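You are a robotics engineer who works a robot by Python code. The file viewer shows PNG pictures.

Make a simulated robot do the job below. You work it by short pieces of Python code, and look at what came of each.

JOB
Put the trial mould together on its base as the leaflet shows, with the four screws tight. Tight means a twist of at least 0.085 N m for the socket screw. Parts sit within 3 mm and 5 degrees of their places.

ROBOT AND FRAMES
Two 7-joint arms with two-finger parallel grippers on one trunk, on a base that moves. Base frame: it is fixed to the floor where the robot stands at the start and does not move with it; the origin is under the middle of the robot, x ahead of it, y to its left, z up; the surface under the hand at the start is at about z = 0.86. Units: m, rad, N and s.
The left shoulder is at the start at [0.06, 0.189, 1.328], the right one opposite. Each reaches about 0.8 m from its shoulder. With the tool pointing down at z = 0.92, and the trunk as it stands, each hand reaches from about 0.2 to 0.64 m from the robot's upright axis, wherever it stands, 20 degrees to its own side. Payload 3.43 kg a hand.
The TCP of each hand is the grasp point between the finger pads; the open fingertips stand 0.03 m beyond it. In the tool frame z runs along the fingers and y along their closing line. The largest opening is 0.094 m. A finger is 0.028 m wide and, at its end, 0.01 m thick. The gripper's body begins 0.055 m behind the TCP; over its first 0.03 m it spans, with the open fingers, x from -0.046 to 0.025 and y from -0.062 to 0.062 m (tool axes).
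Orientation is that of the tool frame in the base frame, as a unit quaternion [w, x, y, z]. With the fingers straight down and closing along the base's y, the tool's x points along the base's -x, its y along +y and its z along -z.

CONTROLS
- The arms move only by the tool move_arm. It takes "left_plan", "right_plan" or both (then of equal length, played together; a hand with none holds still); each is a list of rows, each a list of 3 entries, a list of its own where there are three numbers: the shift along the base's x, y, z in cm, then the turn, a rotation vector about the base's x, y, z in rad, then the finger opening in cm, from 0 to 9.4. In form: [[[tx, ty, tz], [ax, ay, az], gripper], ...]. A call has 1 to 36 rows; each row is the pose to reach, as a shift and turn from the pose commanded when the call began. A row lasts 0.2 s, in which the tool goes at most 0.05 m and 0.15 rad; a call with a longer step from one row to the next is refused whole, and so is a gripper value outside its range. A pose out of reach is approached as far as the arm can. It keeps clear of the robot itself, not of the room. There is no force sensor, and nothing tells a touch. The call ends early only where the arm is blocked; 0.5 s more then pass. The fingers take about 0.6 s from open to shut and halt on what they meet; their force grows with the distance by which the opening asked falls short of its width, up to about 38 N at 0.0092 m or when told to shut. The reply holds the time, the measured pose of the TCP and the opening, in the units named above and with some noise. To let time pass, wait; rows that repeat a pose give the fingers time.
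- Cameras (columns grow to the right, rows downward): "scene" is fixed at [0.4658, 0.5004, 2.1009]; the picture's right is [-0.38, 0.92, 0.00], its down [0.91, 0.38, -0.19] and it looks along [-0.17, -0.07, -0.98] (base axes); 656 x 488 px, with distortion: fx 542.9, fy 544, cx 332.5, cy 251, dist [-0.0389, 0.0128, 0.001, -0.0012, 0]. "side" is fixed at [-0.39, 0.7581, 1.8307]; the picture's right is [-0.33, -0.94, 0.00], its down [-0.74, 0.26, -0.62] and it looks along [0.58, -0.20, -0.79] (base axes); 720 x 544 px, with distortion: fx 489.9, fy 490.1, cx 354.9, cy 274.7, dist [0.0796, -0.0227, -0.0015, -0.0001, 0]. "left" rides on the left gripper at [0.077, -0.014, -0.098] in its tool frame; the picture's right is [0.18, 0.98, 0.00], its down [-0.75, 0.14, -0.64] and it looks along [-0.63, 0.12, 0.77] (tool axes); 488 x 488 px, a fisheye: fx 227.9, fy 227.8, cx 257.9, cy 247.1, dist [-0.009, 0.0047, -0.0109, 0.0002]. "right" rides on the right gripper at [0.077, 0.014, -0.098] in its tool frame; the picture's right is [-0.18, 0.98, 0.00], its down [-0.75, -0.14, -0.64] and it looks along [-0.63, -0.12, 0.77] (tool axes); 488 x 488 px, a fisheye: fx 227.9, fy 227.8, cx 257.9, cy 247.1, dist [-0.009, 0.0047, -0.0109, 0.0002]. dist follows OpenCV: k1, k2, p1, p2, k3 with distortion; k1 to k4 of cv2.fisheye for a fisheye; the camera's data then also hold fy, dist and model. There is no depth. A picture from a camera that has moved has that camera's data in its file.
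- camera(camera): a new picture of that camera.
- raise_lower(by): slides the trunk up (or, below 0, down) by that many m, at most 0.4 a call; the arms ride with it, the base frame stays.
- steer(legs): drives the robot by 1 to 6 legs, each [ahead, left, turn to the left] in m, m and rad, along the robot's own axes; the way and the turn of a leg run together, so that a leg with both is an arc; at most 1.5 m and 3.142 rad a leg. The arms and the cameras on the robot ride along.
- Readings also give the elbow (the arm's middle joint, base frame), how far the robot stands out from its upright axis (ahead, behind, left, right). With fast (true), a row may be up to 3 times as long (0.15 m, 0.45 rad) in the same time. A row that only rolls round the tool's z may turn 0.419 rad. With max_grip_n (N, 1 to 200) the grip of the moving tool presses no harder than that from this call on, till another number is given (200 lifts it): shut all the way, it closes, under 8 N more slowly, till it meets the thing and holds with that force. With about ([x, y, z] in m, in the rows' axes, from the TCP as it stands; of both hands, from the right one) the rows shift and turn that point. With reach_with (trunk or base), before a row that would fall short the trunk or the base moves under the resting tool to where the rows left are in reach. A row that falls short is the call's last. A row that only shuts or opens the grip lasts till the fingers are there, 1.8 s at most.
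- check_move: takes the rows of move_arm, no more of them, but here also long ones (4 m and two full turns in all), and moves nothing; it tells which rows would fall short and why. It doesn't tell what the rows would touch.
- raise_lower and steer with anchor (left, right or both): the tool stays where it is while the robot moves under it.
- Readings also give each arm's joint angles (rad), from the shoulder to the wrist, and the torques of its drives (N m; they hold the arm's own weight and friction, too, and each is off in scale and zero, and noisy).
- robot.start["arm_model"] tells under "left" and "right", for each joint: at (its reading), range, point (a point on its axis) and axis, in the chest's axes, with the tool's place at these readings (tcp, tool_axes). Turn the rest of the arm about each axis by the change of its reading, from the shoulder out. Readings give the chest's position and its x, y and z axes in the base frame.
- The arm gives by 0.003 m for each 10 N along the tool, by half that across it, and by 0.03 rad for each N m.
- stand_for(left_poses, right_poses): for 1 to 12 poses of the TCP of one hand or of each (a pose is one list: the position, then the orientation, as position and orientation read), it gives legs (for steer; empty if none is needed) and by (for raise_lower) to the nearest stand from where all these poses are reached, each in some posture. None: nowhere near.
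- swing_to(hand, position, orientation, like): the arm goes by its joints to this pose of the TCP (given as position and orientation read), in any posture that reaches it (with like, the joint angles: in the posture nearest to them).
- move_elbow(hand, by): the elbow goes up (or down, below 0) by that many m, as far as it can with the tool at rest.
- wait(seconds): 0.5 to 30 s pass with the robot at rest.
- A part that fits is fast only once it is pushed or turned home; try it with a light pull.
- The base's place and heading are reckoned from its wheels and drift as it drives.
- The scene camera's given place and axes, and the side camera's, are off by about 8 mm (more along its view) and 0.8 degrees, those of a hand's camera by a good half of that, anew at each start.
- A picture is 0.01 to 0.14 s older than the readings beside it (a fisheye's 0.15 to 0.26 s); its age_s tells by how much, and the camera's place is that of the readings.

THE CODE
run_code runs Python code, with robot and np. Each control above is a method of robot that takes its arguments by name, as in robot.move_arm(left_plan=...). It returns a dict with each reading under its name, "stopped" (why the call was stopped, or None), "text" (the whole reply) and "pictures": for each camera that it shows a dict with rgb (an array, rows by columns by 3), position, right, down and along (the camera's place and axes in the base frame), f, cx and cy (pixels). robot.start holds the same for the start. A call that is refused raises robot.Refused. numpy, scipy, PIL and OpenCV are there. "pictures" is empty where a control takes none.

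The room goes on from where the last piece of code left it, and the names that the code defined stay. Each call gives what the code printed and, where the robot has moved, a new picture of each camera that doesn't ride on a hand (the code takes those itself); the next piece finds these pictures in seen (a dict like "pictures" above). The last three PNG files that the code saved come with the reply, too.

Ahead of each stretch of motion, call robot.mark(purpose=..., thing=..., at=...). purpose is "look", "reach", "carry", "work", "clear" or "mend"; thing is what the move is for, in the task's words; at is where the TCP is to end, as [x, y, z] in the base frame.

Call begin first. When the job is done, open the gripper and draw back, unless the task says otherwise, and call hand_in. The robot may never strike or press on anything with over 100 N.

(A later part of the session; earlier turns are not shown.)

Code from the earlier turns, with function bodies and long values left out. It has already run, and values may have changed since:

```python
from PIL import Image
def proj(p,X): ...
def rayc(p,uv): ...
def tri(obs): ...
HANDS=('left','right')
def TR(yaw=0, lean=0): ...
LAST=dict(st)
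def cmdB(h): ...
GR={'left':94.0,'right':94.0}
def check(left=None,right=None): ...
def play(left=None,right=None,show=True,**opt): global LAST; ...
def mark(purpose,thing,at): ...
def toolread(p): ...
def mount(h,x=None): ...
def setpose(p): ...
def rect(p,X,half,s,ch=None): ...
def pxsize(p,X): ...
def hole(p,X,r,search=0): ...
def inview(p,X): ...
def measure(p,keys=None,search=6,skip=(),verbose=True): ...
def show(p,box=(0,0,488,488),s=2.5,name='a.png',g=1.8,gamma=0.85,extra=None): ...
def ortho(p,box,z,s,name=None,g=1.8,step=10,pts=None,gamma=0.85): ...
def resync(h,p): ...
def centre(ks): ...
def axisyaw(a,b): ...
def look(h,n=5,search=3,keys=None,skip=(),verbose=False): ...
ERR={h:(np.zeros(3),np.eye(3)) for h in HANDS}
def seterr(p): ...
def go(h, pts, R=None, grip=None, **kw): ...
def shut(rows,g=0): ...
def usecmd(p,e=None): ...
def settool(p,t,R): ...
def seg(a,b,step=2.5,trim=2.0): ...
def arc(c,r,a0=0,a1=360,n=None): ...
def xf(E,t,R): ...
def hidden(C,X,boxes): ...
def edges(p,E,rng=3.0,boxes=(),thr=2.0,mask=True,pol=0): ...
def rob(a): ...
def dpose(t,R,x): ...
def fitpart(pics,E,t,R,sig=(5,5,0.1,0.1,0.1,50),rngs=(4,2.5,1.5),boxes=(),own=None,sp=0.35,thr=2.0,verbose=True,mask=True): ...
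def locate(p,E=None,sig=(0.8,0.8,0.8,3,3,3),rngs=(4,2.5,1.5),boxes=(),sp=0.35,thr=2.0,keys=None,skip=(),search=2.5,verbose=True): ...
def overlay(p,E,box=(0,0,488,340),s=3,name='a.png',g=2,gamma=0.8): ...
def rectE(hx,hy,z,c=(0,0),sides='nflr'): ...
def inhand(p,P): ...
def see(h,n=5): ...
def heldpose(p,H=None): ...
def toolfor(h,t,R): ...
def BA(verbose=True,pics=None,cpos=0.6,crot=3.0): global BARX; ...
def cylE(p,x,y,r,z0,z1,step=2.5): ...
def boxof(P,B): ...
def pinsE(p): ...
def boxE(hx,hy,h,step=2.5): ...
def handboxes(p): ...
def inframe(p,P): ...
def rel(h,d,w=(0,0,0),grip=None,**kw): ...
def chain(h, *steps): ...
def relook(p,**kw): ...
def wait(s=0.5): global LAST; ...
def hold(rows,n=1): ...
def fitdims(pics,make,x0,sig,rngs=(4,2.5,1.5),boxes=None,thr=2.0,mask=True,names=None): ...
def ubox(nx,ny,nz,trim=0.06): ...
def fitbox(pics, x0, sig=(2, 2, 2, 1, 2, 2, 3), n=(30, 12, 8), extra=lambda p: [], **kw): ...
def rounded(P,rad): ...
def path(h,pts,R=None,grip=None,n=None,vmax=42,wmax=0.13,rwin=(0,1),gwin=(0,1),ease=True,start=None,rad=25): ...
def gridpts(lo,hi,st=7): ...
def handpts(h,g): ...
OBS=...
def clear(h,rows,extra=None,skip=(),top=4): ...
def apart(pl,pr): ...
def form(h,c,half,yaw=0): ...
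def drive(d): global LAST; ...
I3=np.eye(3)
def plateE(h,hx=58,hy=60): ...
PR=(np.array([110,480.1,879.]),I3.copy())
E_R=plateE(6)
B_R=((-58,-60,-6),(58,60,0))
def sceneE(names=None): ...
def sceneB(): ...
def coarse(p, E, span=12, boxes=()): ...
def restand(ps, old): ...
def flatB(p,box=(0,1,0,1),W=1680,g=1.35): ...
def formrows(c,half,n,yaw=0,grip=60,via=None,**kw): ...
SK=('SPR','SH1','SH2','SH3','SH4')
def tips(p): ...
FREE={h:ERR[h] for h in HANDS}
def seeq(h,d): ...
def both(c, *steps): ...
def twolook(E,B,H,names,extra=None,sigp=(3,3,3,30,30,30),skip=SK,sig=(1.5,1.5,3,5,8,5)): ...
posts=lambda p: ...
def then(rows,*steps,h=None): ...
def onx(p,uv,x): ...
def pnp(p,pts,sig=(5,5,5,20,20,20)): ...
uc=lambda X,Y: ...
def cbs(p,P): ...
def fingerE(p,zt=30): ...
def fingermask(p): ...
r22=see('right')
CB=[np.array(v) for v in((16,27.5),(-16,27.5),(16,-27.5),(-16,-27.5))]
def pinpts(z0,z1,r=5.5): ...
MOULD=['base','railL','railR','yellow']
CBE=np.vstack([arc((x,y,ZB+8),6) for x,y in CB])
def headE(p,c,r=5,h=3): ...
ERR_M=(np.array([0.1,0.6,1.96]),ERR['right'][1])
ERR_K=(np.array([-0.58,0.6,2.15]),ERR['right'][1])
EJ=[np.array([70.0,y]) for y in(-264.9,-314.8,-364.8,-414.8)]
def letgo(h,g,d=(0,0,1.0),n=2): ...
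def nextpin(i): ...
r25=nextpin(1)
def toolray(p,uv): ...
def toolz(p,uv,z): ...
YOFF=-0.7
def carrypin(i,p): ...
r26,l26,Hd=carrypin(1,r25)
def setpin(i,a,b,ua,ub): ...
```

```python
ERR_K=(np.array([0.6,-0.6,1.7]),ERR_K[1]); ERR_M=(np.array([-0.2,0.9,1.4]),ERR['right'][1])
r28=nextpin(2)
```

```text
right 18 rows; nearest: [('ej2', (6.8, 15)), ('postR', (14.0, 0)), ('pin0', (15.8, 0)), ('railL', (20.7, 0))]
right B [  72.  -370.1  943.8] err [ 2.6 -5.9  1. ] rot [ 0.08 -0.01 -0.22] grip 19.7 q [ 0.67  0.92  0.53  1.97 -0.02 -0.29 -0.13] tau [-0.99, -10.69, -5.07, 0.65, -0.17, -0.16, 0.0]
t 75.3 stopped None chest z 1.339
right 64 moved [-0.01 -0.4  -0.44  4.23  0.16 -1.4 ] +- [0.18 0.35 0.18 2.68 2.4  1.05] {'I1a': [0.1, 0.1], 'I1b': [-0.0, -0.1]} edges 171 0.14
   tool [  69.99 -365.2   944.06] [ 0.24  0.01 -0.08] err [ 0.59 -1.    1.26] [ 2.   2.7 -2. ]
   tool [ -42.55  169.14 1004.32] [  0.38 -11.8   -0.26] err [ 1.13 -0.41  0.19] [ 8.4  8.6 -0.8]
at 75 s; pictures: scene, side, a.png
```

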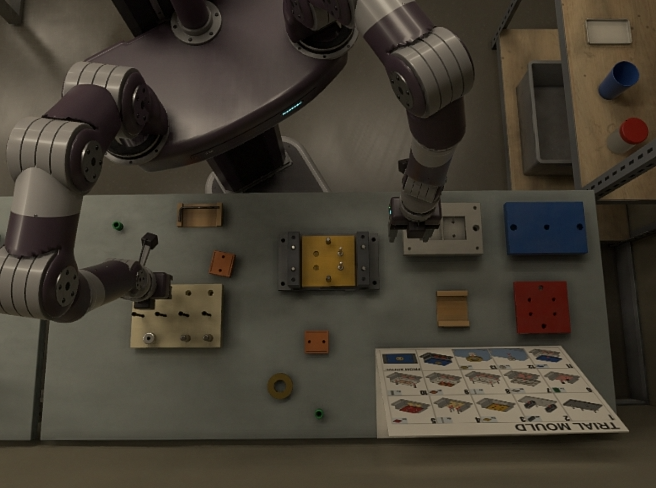

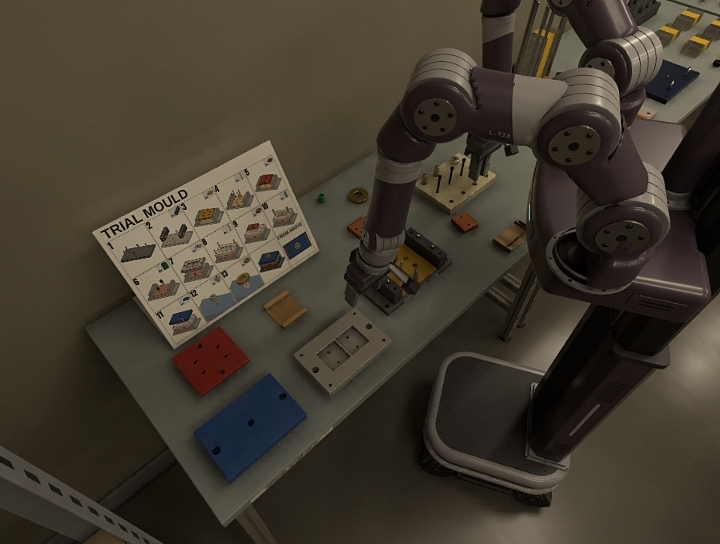

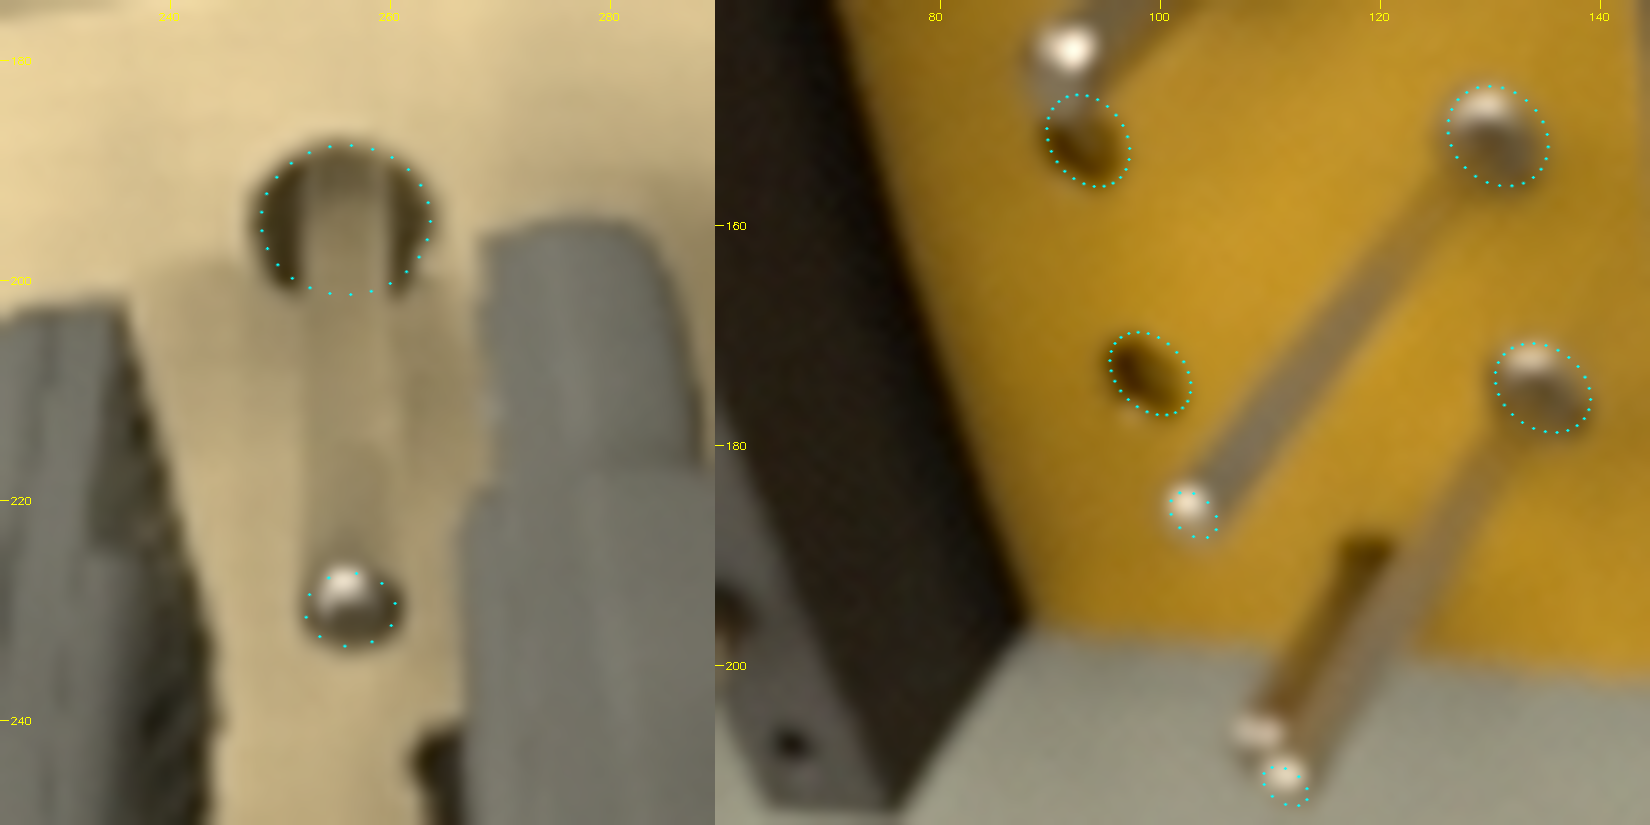

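```python
r29,l29,Hd=carrypin(2,r28)
```

```text
right 17 rows; nearest: [('yellow', (7.8, 16)), ('dowR24', (13.0, 11)), ('base', (15.8, 16)), ('railR', (18.8, 12))]
right B [ 18.7 -34.3 969.7] err [ 2.5 -6.6  0.1] rot [ 0.15  0.12 -0.18] grip 4.7 q [-0.48  0.95  0.34  1.74  0.03  0.11  0.98] tau [-0.5, -12.88, -7.45, -1.37, -0.27, -0.15, 0.0]
t 80.9 stopped None chest z 1.3383
   tool [ -42.93  170.32 1003.99] [  0.34 -11.75  -0.24] err [ 0.76  0.76 -0.13] [ 7.6  9.5 -0.7]
right 66 moved [-0.13  0.07 -0.47  0.27  3.01  0.21] +- [0.13 0.08 0.07 0.54 1.35 0.36] {'I1a': [0.0, -0.1], 'I1b': [-0.1, -0.1]} edges 926 0.26
   tool [ 15.87 -26.73 970.53] [0.02 0.17 0.01] err [-0.33  0.97  0.93] [2.2 1.1 0.3]
head expected [ 15.53 -27.49 890.93] [[254.8235 185.4372]] [[ 94.2475 178.6133]]
at 81 s; pictures: scene, side, a.png
```

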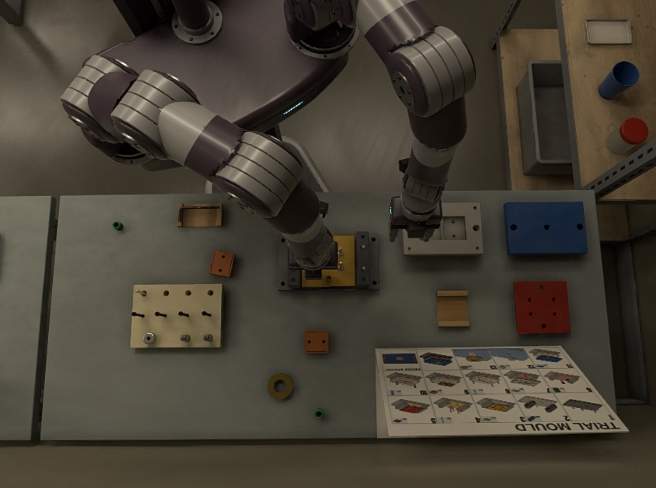

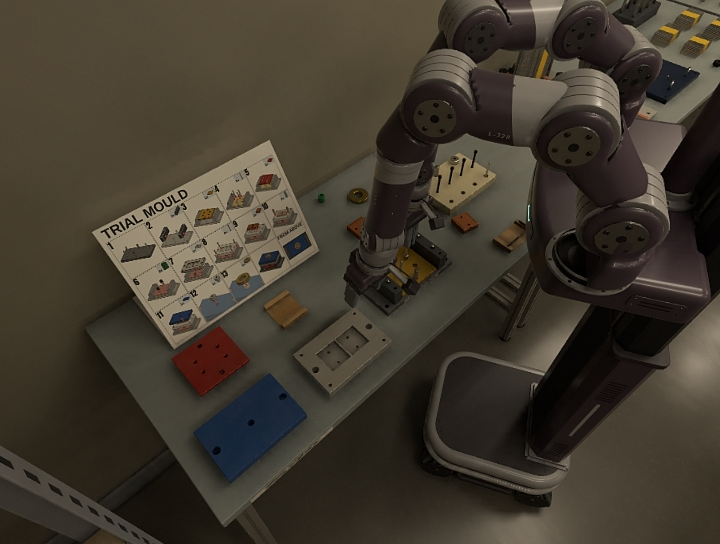

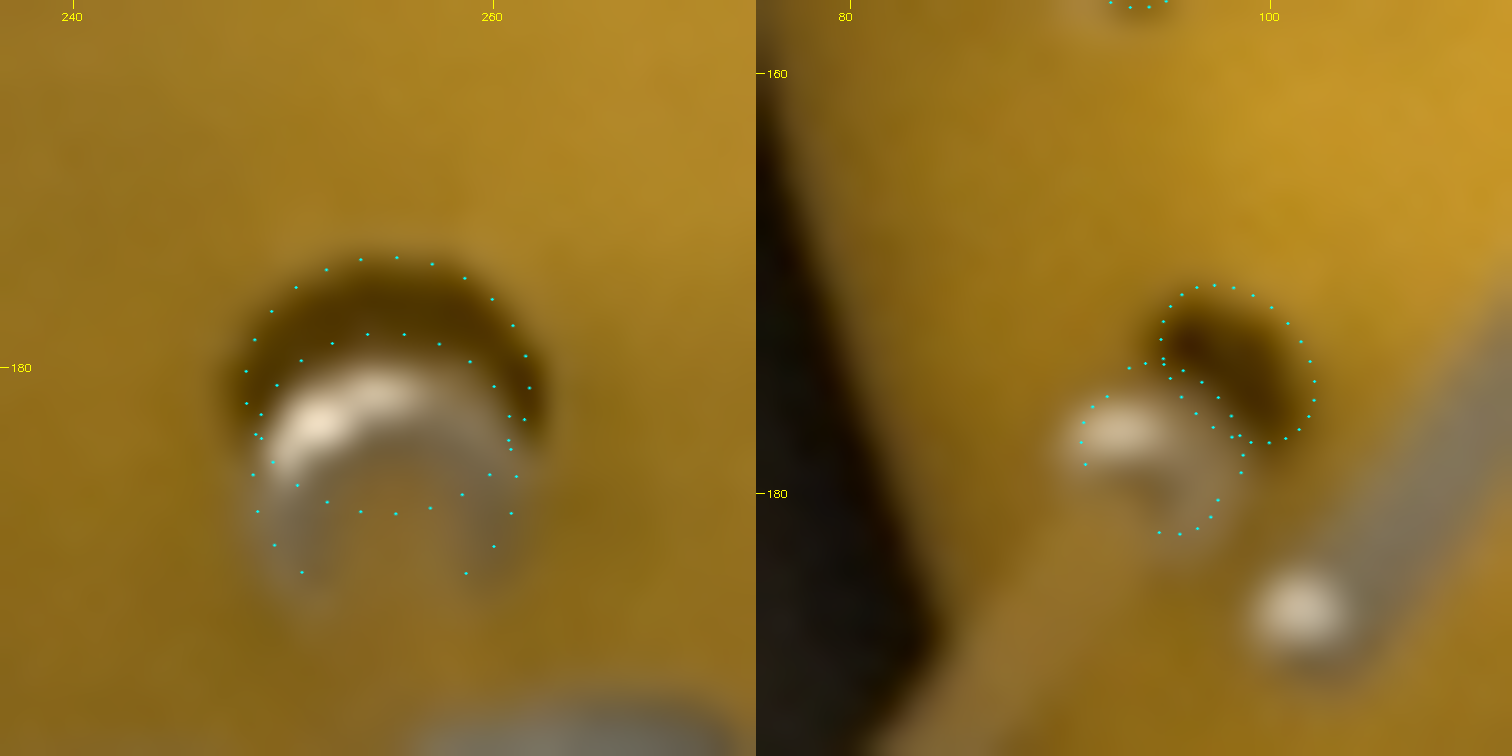

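```python
import inspect
r30=setpin(2,r29,l29,(255.0,186.4),(94.0,179.4))
```

```text
[ 16.01 -27.42 891.92] [array([0., 0.]), array([-0., -0.])] [-0.37 -0.71 78.61]
right B [ 19.  -33.5 959.1] err [ 2.8 -5.7  3. ] rot [ 0.24 -0.02 -0.18] grip 4.7 q [-0.48  0.99  0.34  1.71  0.02  0.1   0.99] tau [-0.87, -10.96, -6.57, -1.05, -0.2, -0.2, -0.02]
t 82.0 stopped None chest z 1.3385
right 68 moved [ 0.45 -0.59  2.25  1.43  1.14  0.05] +- [0.11 0.07 0.07 0.51 1.3  0.36] {'I1a': [0.0, -0.0], 'I1b': [-0.1, -0.1]} edges 906 0.26
   tool [ 16.32 -27.4  959.26] [0.1  0.24 0.01] err [0.12 0.38 3.18] [3.6 2.3 0.3]
[ 0.4524 -0.5886  2.2509] [-0.37  1.92  0.88  0.32  0.07 -0.05 -0.02]
at 82 s; pictures: scene, side, a.png
```

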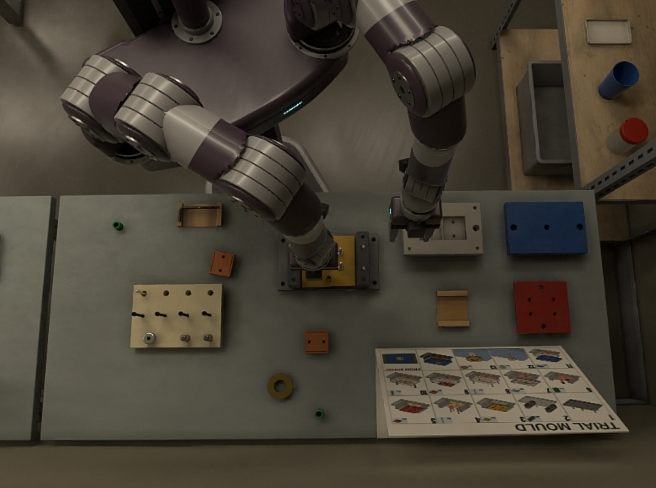

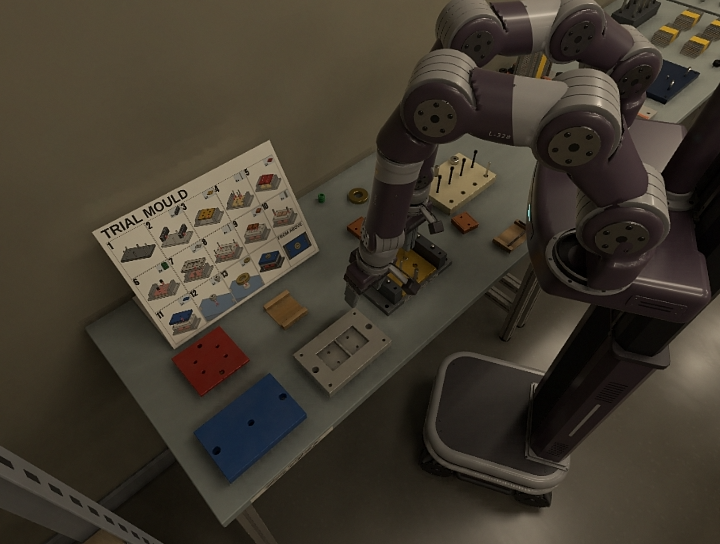

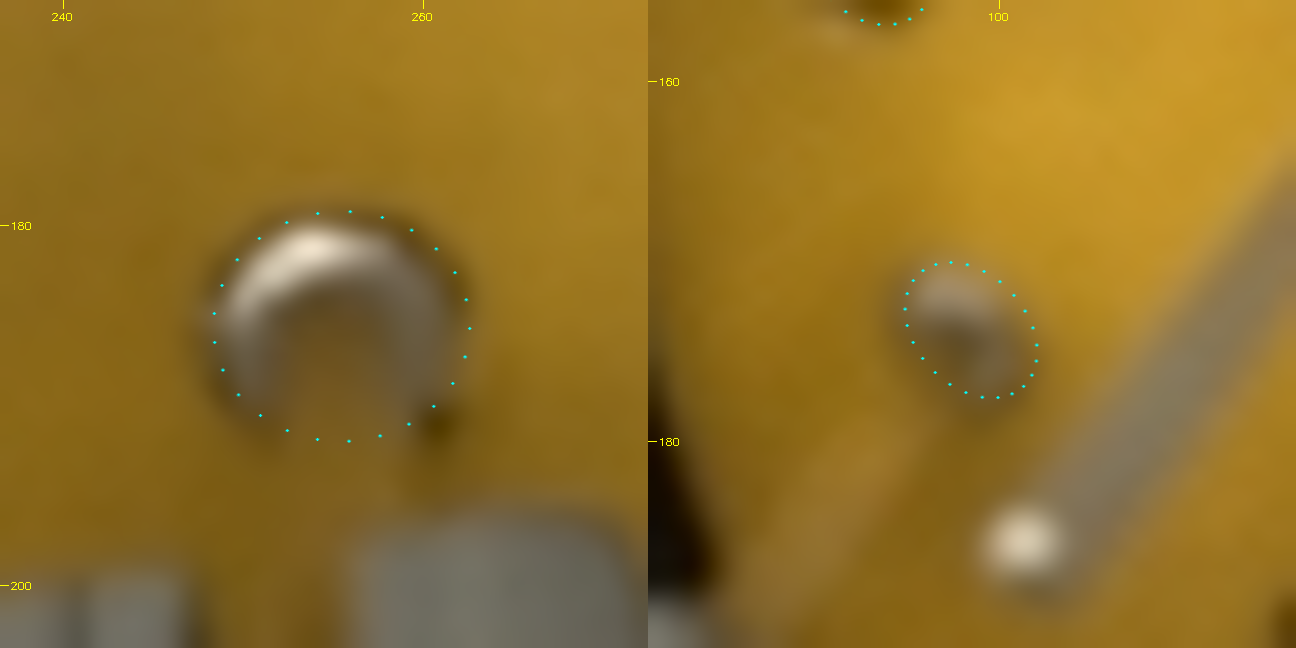

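```python
r31=nextpin(3)
```

```text
right 19 rows; nearest: [('ej3', (6.8, 15)), ('postL', (14.0, 0)), ('railR', (17.7, 0)), ('dowR24', (23.6, 0))]
right B [  71.7 -420.8  944.3] err [ 2.3 -6.6  1.5] rot [ 0.1   0.1  -0.08] grip 19.8 q [ 0.86  0.88  0.59  1.9  -0.01 -0.22 -0.32] tau [-0.88, -10.32, -5.68, 0.0, -0.13, -0.03, 0.01]
t 87.8 stopped None chest z 1.3396
right 70 moved [-0.21 -0.03  0.63  0.9   1.48 -0.21] +- [0.27 0.45 0.53 3.86 2.41 1.46] {'I1b': [0.1, -0.0]} edges 151 0.13
   tool [  69.79 -414.83  945.13] [ 0.05  0.08 -0.01] err [ 0.39 -0.63  2.33] [-1.3  4.  -0.9]
   tool [ -42.52  169.   1004.32] [  0.39 -11.81  -0.26] err [ 1.17 -0.56  0.19] [ 8.6  8.4 -0.8]
at 88 s; pictures: scene, side, a.png
```

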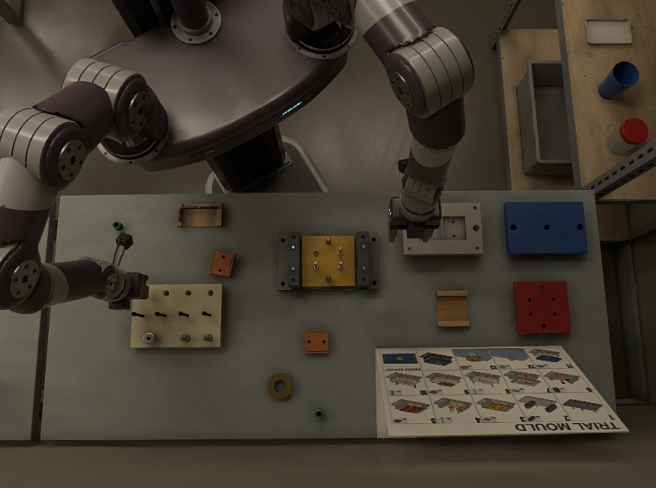

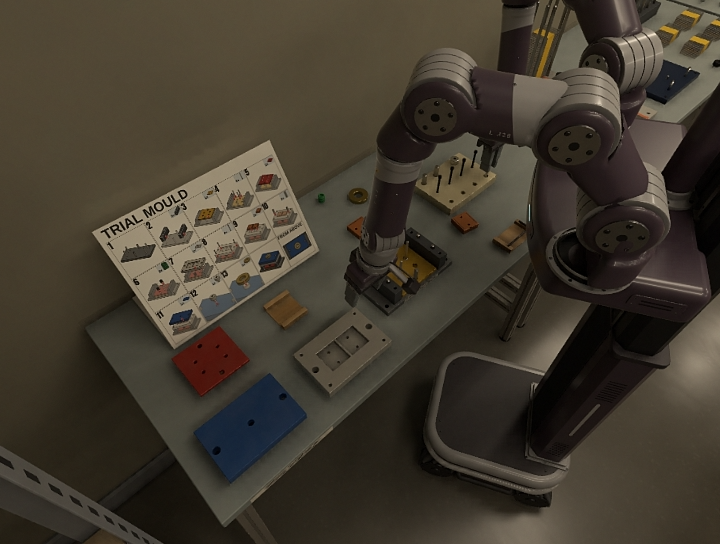

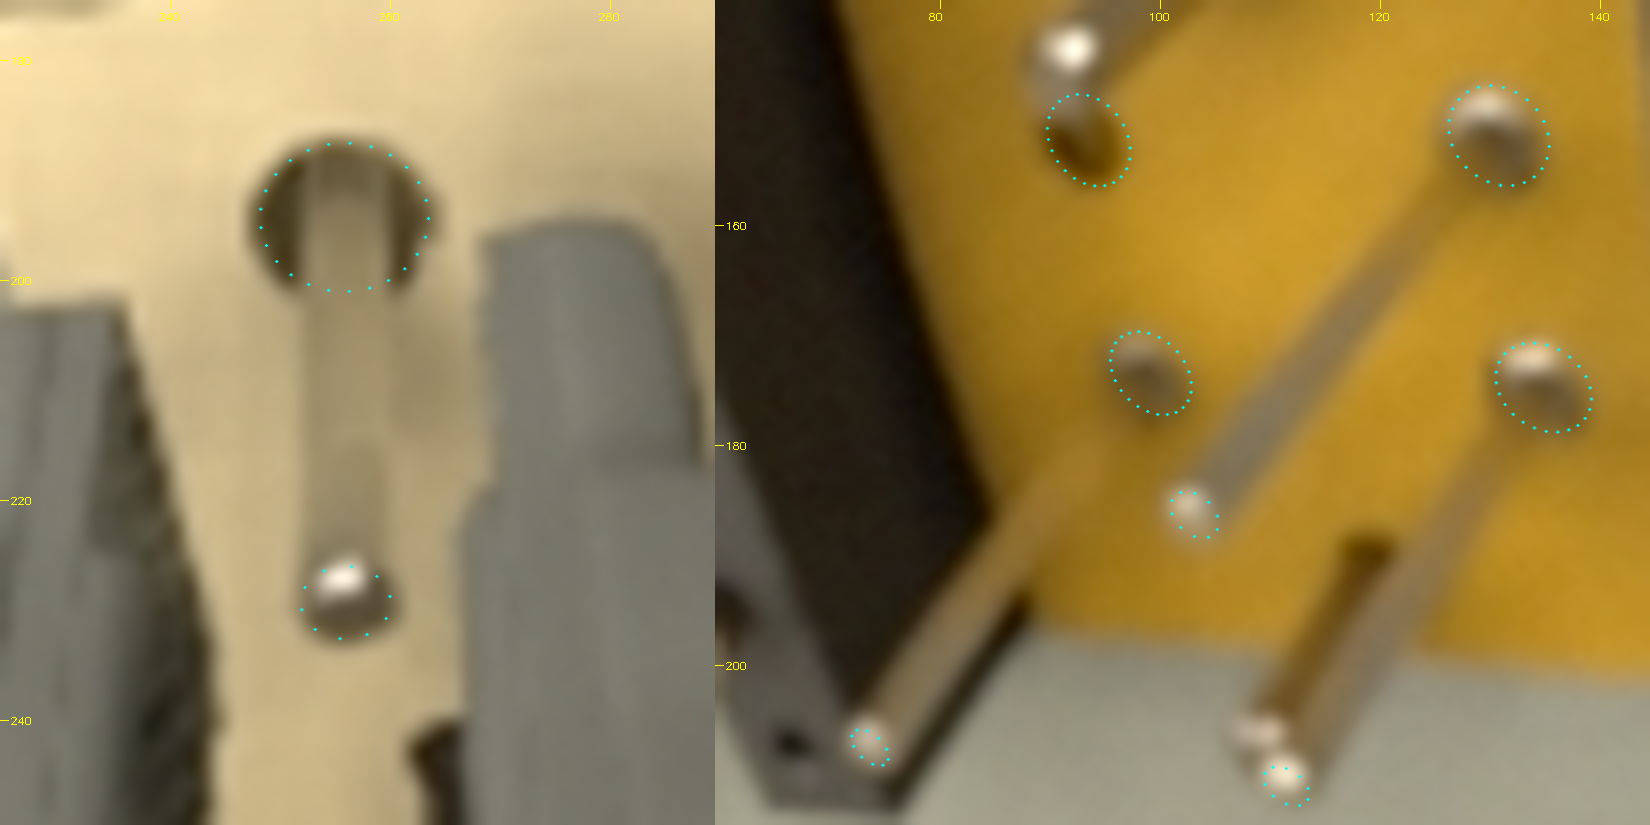

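```python
r32,l32,Hd=carrypin(3,r31)
```

```text
right 17 rows; nearest: [('yellow', (7.8, 16)), ('dowR-24', (12.9, 11)), ('pin2', (15.5, 16)), ('base', (15.8, 16))]
right B [-14.5 -32.1 972.1] err [ 1.3 -4.4  2.5] rot [ 0.13  0.   -0.18] grip 4.7 q [-0.56  0.9   0.41  1.75  0.05  0.08  1.04] tau [-0.63, -12.41, -7.27, -1.23, -0.18, -0.14, -0.05]
t 93.1 stopped None chest z 1.339
   tool [ -43.06  170.33 1003.98] [  0.39 -11.79  -0.23] err [ 0.62  0.77 -0.14] [ 8.4  8.8 -0.3]
right 72 moved [ 0.4   1.04  0.47 -0.59  4.47 -1.48] +- [0.13 0.08 0.08 0.52 1.33 0.39] {'C4': [-0.0, 0.1], 'I1a': [0.0, 0.1], 'I1b': [-0.1, -0.1]} edges 925 0.23
   tool [-15.6  -25.76 971.47] [-0.03  0.26 -0.08] err [0.2  1.94 1.87] [ 1.3  2.6 -1.4]
head expected [-16.06 -26.59 891.87] [[254.8235 185.4372]] [[ 88.0768 157.9273]]
at 93 s; pictures: scene, side, a.png
```

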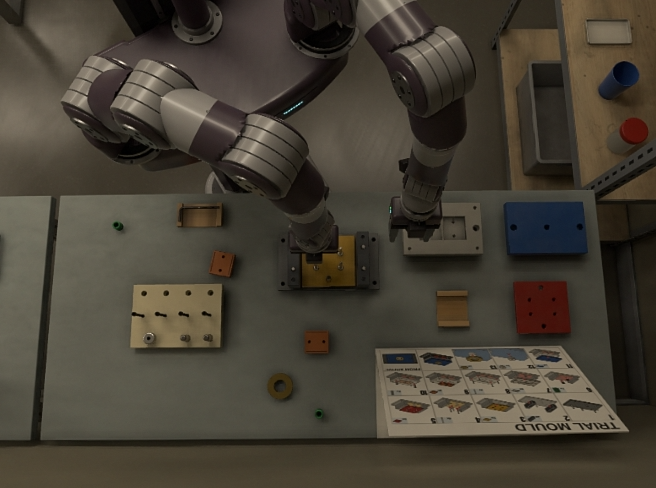

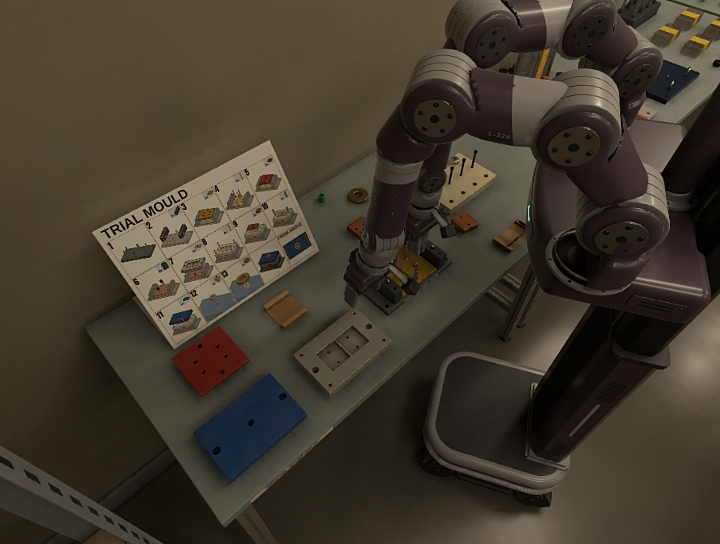

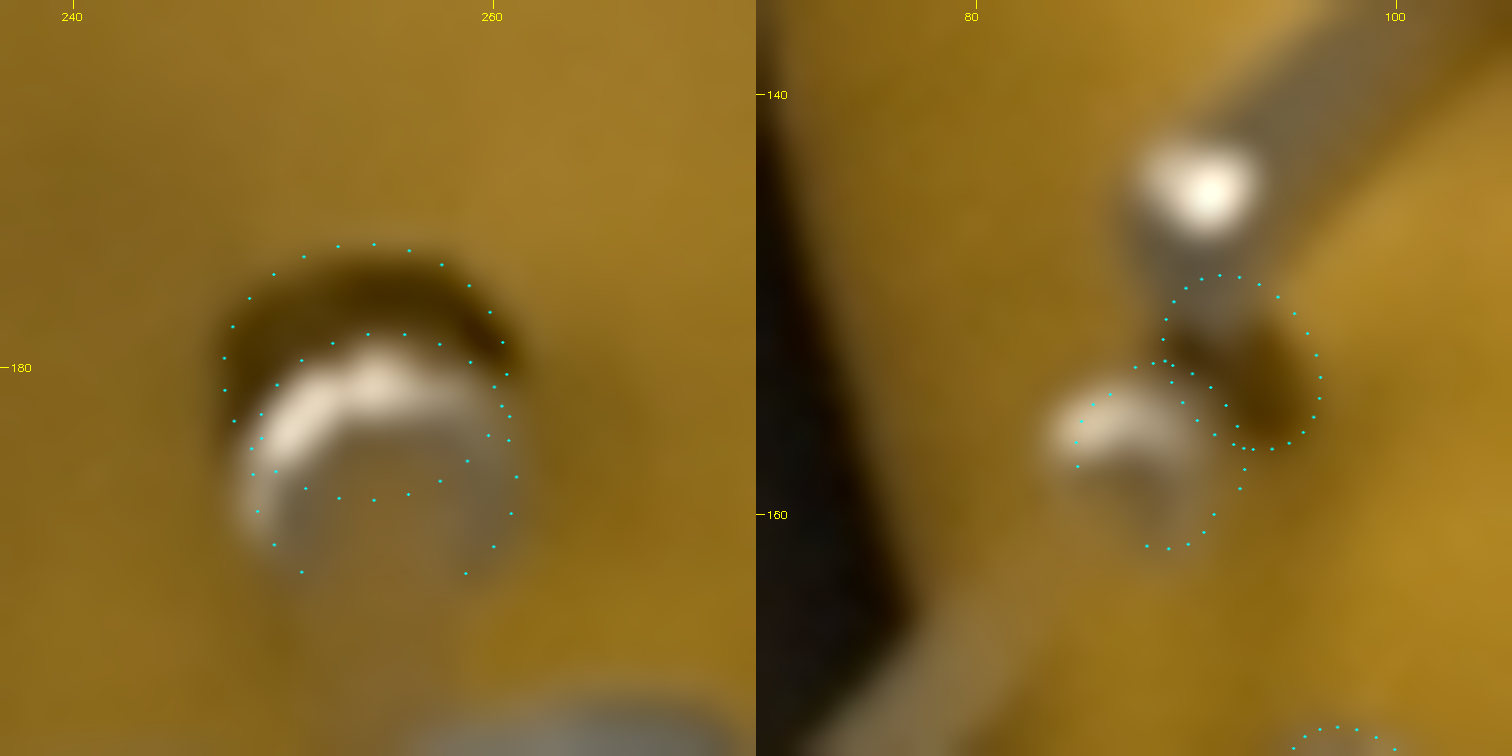

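```python
r33=setpin(3,r32,l32,(254.7,186.1),(87.4,158.3))
```

```text
[-16.19 -26.72 893.13] [array([-0.1, -0.2]), array([0. , 0.1])] [ 0.24 -0.91 78.34]
right B [-13.5 -33.4 958.2] err [ 2.1 -5.   3.3] rot [ 0.24 -0.02 -0.29] grip 4.7 q [-0.56  0.94  0.42  1.73  0.04  0.05  1.05] tau [-1.06, -10.39, -5.72, -0.77, -0.08, -0.13, -0.1]
t 94.2 stopped None chest z 1.3392
right 74 moved [-0.02 -0.61  1.86  1.14 -0.57 -0.84] +- [0.1  0.07 0.07 0.5  1.26 0.39] {'C4': [-0.2, 0.3], 'I1a': [0.1, -0.0], 'I1b': [-0.0, -0.1]} edges 932 0.24
   tool [-15.44 -27.16 958.6 ] [ 0.03  0.22 -0.13] err [0.17 1.33 3.73] [ 2.4  2.  -2.3]
[-0.0243 -0.6091  1.857 ] [-0.43  2.02  1.55  0.46  0.1   0.01 -0.05]
at 94 s; pictures: scene, side, a.png
```

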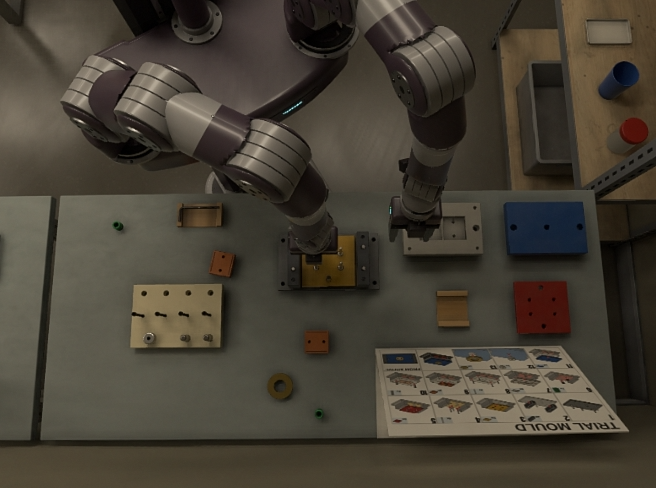

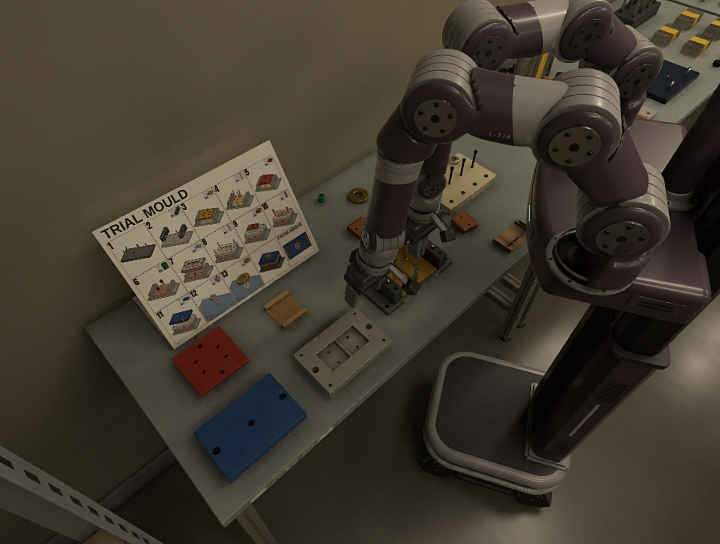

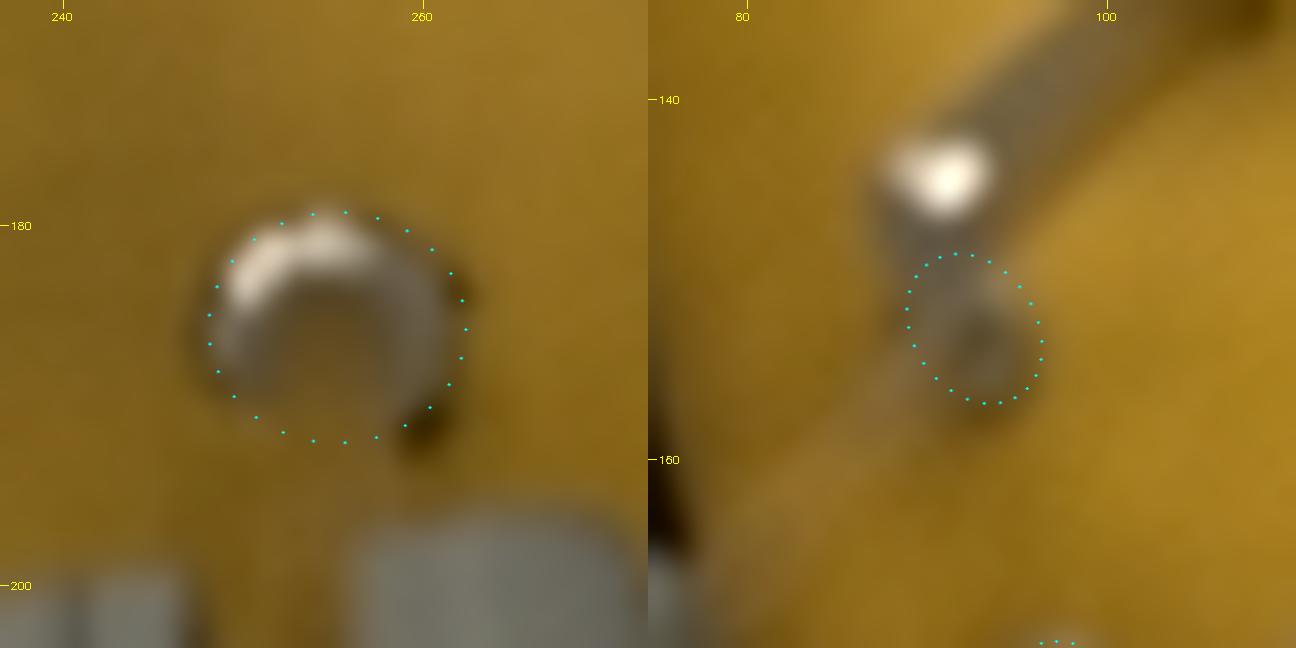

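```python
x,y=CB[3]; OBS['pin3']=((x-2.5,y-2.5,880),(x+2.5,y+2.5,943.5))
print(PR,B_R); 
# radii of the red plate's holes in my model
Eh=E_R[(np.abs(E_R[:,0])<55)&(np.abs(E_R[:,1])<55)]
for c in [(16,27.5),(43,0)]:
    m=np.linalg.norm(Eh[:,:2]-c,axis=1)<10; print(c,np.linalg.norm(Eh[m,:2]-c,axis=1).mean().round(2),Eh[m,2].mean())
ERR['right']=ERR_M; ERR['left']=FREE['left']
c=np.array([110,-5,965.])
tR,RR=form('right',c,64); tL,RL=form('left',c,64)
rr=letgo('right',20,(0,-0.5,2.0))
rr+=go('right',[[x,y,1005],tR],RR,60,start=rr[-1],n=12,rad=20,rwin=(0.3,1),gwin=(0.4,1))
ll=[cmdB('left')+(GR['left'],)]*5
ll+=go('left',[tL],RL,60,n=9)
clear('right',rr[2:],skip=('pin3',)); clear('left',ll); apart(ll,rr); check(ll,rr)
print(tR,tL)
```

```text
(array([110. , 480.1, 879. ]), array([[1., 0., 0.],
       [0., 1., 0.],
       [0., 0., 1.]])) ((-58, -60, -6), (58, 60, 0))
code66:6: RuntimeWarning: Mean of empty slice.
  m=np.linalg.norm(Eh[:,:2]-c,axis=1)<10; print(c,np.linalg.norm(Eh[m,:2]-c,axis=1).mean().round(2),Eh[m,2].mean())
numpy/_core/_methods.py:144: RuntimeWarning: invalid value encountered in scalar divide
  ret = ret.dtype.type(ret / rcount)
(16, 27.5) nan nan
(43, 0) nan nan
right 12 rows; nearest: [('postR', (14.5, 0)), ('pin2', (15.3, 0)), ('railR', (18.6, 0)), ('dowR-24', (24.6, 0))]
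left 14 rows; nearest: [('pin0', (11.4, 13)), ('pin2', (11.7, 12)), ('pin1', (17.1, 9)), ('pin3', (26.7, 11))]
hands apart 19.4 9
every row is in reach
[190.7608  -5.     993.4036] [ 26.362  -5.    991.496]
at 94 s; pictures: scene, side
```

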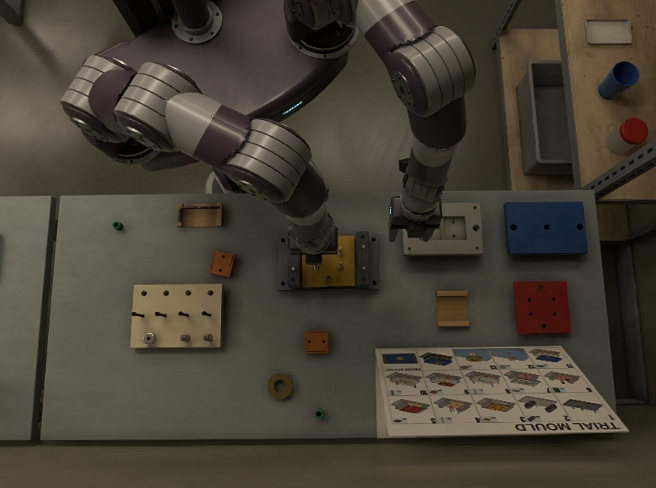

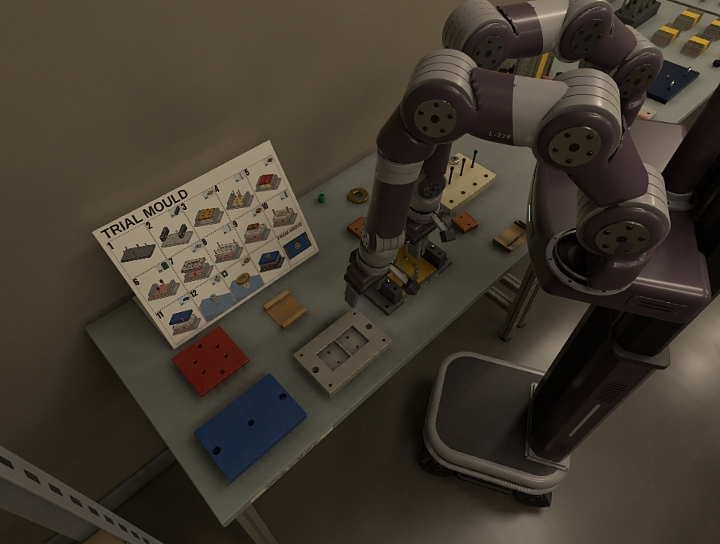

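```python
c=np.array([110,-5,972.])
tR,RR=form('right',c,64); tL,RL=form('left',c,64)
rr=letgo('right',20,(0,-0.5,2.0))
rr+=go('right',[[x,y,1008],tR],RR,60,start=rr[-1],n=11,rad=20,rwin=(0.3,1),gwin=(0.4,1))
ll=[cmdB('left')+(GR['left'],)]*6
ll+=go('left',[tL],RL,60,n=8)
clear('right',rr[2:],skip=('pin3',)); clear('left',ll); apart(ll,rr)
mark('clear','ejector pin 4',[x,y,1005]); 
play(right=rr[:2],max_grip_n=200,show=False) if False else None
mark('reach','red plate',form('right',[110,480,873],60)[0])
play(left=hold(ll),right=rr,max_grip_n=200)
pl,pr=see('left'),see('right')
for p in(pl,pr): locate(p,sceneE(MOULD+['core','ins2']),sig=(2,2,2,5,5,5),boxes=sceneB(),skip=SK,search=3); p['edgepts']=[]
PINE=np.vstack([arc((*CB[k],943.3),2.5) for k in range(4)]+[CBE])
Image.fromarray(np.hstack([overlay(pl,PINE,(150,130,370,330),4,None,g=2.4),overlay(pr,PINE,(150,40,370,240),4,None,g=1.8)])).save('a.png')
```

```text
right 11 rows; nearest: [('postR', (14.7, 0)), ('pin2', (15.3, 0)), ('railR', (18.9, 0)), ('dowR-24', (24.7, 0))]
left 14 rows; nearest: [('pin0', (18.4, 13)), ('pin2', (18.5, 12)), ('pin1', (21.1, 10)), ('pin3', (30.4, 11))]
hands apart 43.0 13
left B [ 30.7  -9.9 999.2] err [ 2.7 -5.5  1.1] rot [ 0.12 -0.03 -0.08] grip 59.9 q [-0.53  0.64  0.78  1.51 -0.56  0.    0.55] tau [0.74, -14.79, -6.45, -1.28, -0.04, -0.45, 0.1]
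right B [ 192.5  -12.  1000.5] err [ 1.5 -6.1  1.5] rot [-0.1   0.26 -0.01] grip 59.8 q [-0.17  1.22  0.12  1.15  0.1   0.75  0.62] tau [-0.66, -15.78, -10.0, -3.81, -0.12, 0.0, -0.02]
t 97.8 stopped None chest z 1.3386
left 76 moved [ 1.24  1.98 -0.09  0.65  0.6  -2.67] +- [0.14 0.12 0.08 0.86 0.98 0.45] {'C4': [-0.2, 0.1], 'I1b': [0.3, -0.2], 'I2a': [-0.0, 0.0], 'I2b': [0.2, -0.2]} edges 914 0.33
   tool [ 27.6   -3.02 998.41] [  0.02 -11.97  -0.16] err [-0.41  1.3   0.33] [ 0.5 -0.2  0.3]
right 77 moved [ 1.16  0.14 -0.76 -4.74  6.93  1.69] +- [0.27 0.33 0.28 2.21 2.04 0.69] {'BH3': [-0.8, -0.7], 'I2a': [-0.2, 0.0], 'I2b': [0.1, 0.1]} edges 470 0.35
   tool [191.92  -4.86 999.64] [-0.28  6.4   0.08] err [0.96 1.04 0.64] [-2.9  5.   1.7]
at 98 s; pictures: scene, side, a.png
```

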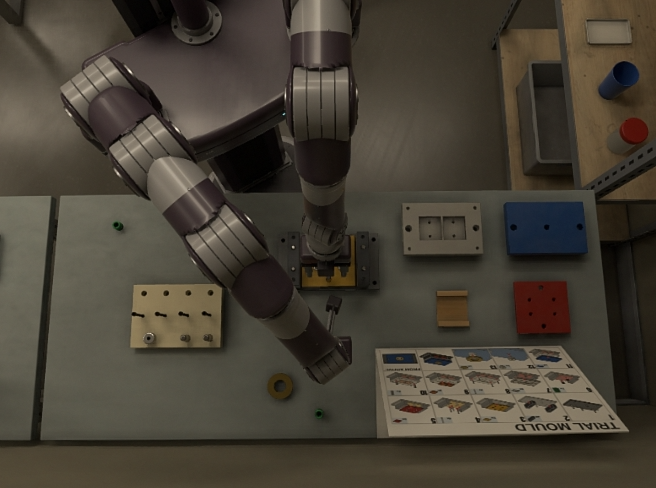

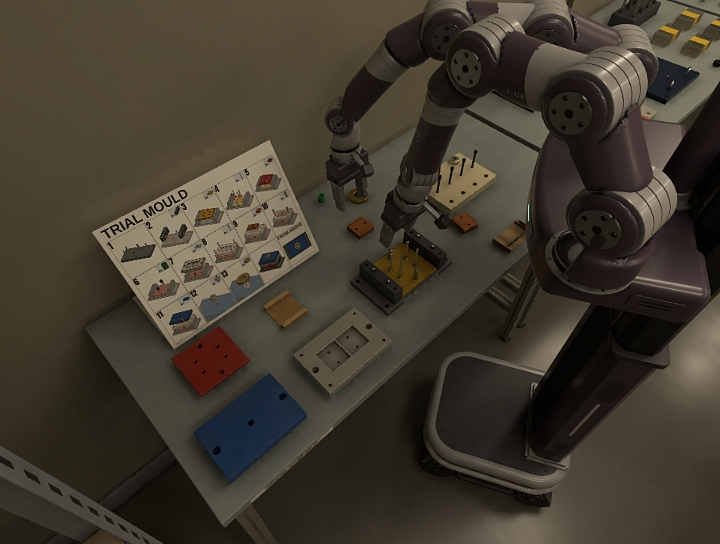

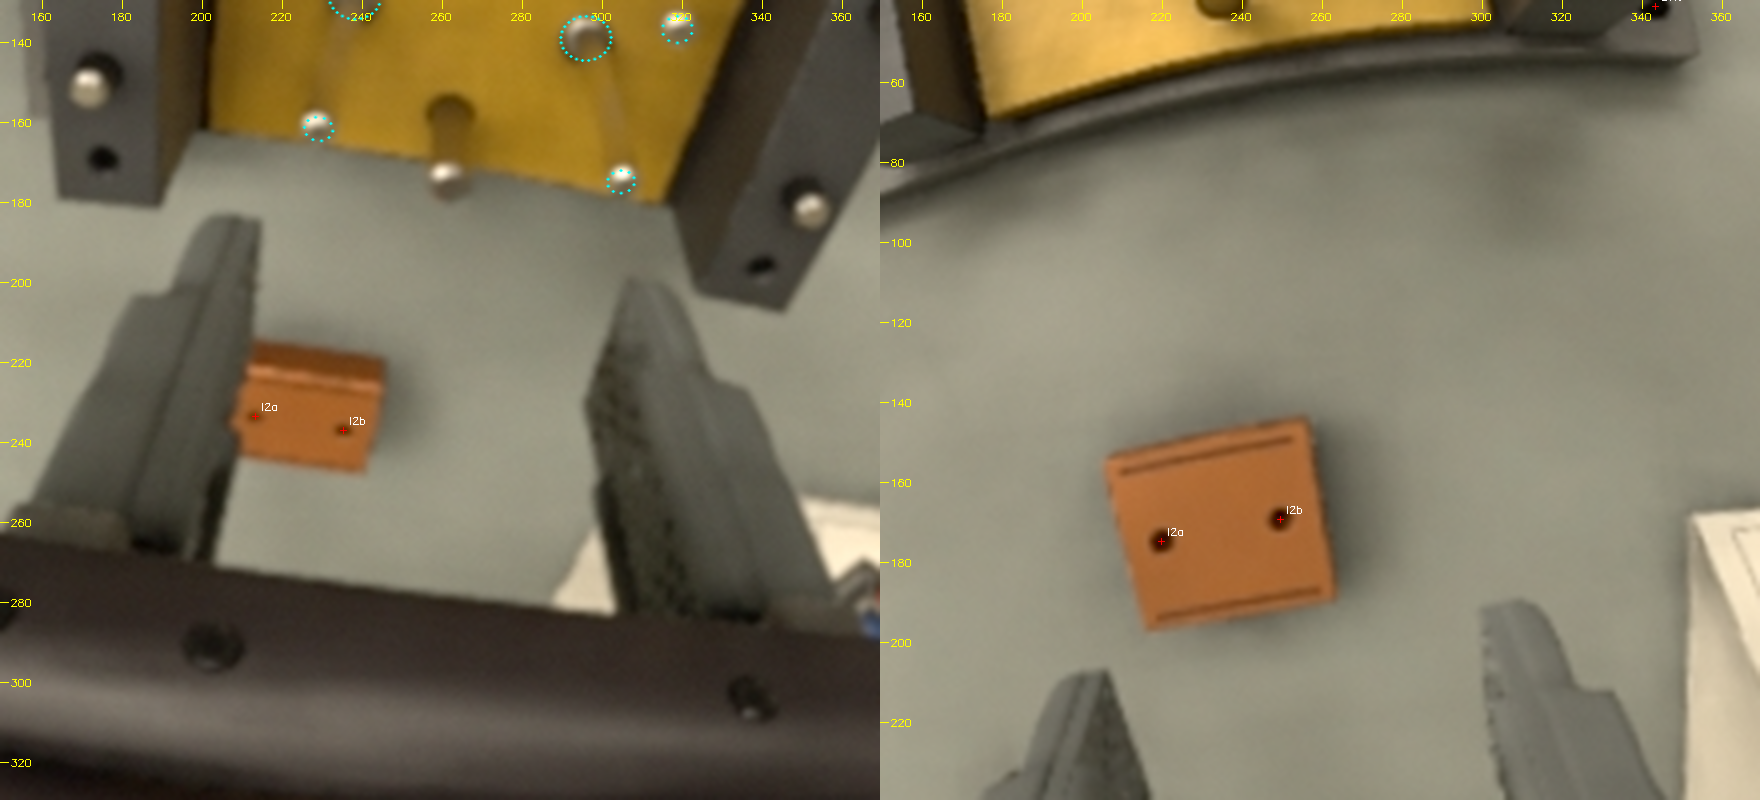

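```python
PINPIC=(pl,pr)
a1=overlay(pl,PINE,(200,85,340,195),8,None,g=2.4)
# clearance along the drive
for h in HANDS:
    t,R=cmdB(h); clear(h,[(t+[0,dy,0],R,60) for dy in np.arange(30,500,30)])
old={h:ERR[h] for h in HANDS}
drive((0,490))
pl,pr=see('left'),see('right')
N=['red','core','blue','leaf']
for p in(pl,pr):
    coarse(p,sceneE(N),boxes=sceneB()); locate(p,sceneE(N),sig=(3,3,2,5,5,15),boxes=sceneB(),skip=SK)
restand([pl,pr],old)
Image.fromarray(a1).save('a.png')
Image.fromarray(np.hstack([overlay(pl,sceneE(N),(100,20,420,300),3,None,g=2.2),overlay(pr,sceneE(N),(100,20,420,300),3,None,g=2.0)])).save('b.png')
```

```text
left 16 rows; nearest: [('pin0', (18.4, 2)), ('pin2', (18.4, 0)), ('dowL24', (38.7, 3)), ('pin1', (39.0, 2))]
right 16 rows; nearest: [('leaflet', (46.2, 2)), ('red', (87.9, 15)), ('ins2', (91.9, 0)), ('riserY', (94.2, 9))]
robot (array([-316.5733,  286.3264]), np.float64(30.268061462042528)) None
left B [ 33.3 484.3 997.8] err [ 1.8  2.3 -0.3] rot [ 0.03  0.11 -0.03] grip 59.9 q [-0.53  0.64  0.78  1.51 -0.56  0.    0.55] tau [0.29, -15.89, -6.26, -1.62, 0.01, -0.42, 0.14]
right B [196.3 482.4 999.5] err [1.9 2.1 0.5] rot [0.02 0.23 0.16] grip 59.8 q [-0.17  1.22  0.11  1.15  0.1   0.75  0.62] tau [-0.7, -16.55, -9.74, -3.48, -0.15, -0.09, -0.02]
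t 101.2 stopped None chest z 1.3393
coarse (np.float64(-3.0), np.float64(3.0))
left 78 moved [ 0.56 -1.2  -0.29  8.75  1.64  5.41] +- [0.12 0.17 0.13 1.07 0.87 0.66] {'Bl3': [0.4, 0.1], 'C3': [-0.4, -0.3], 'Rf': [0.8, -0.8]} edges 519 0.18
   tool [ 28.61 485.14 998.12] [  0.55 -11.87   0.04] err [-2.86  3.11  0.03] [9.3 1.5 5.7]
coarse (np.float64(-3.0), np.float64(3.0))
right 79 moved [ 2.72 -0.35 -1.98  3.42 16.23 -1.19] +- [0.5  0.44 0.38 3.77 3.57 1.13] {'Rf': [0.5, 0.1]} edges 352 0.26
   tool [195.09 483.99 997.66] [-0.07  7.33 -0.03] err [ 0.68  3.69 -1.34] [ 0.6 21.3  0.6]
restand 0.12 [[-2.4  1.8 -0.3]
 [-0.3  2.7 -2. ]] {'left': array([-1.5,  1.1,  0. ]), 'right': array([ 2. ,  1.3, -1.3])} (array([-317.5201,  287.6462]), np.float64(30.3891698411765))
at 101 s; pictures: scene, side, a.png, b.png
```

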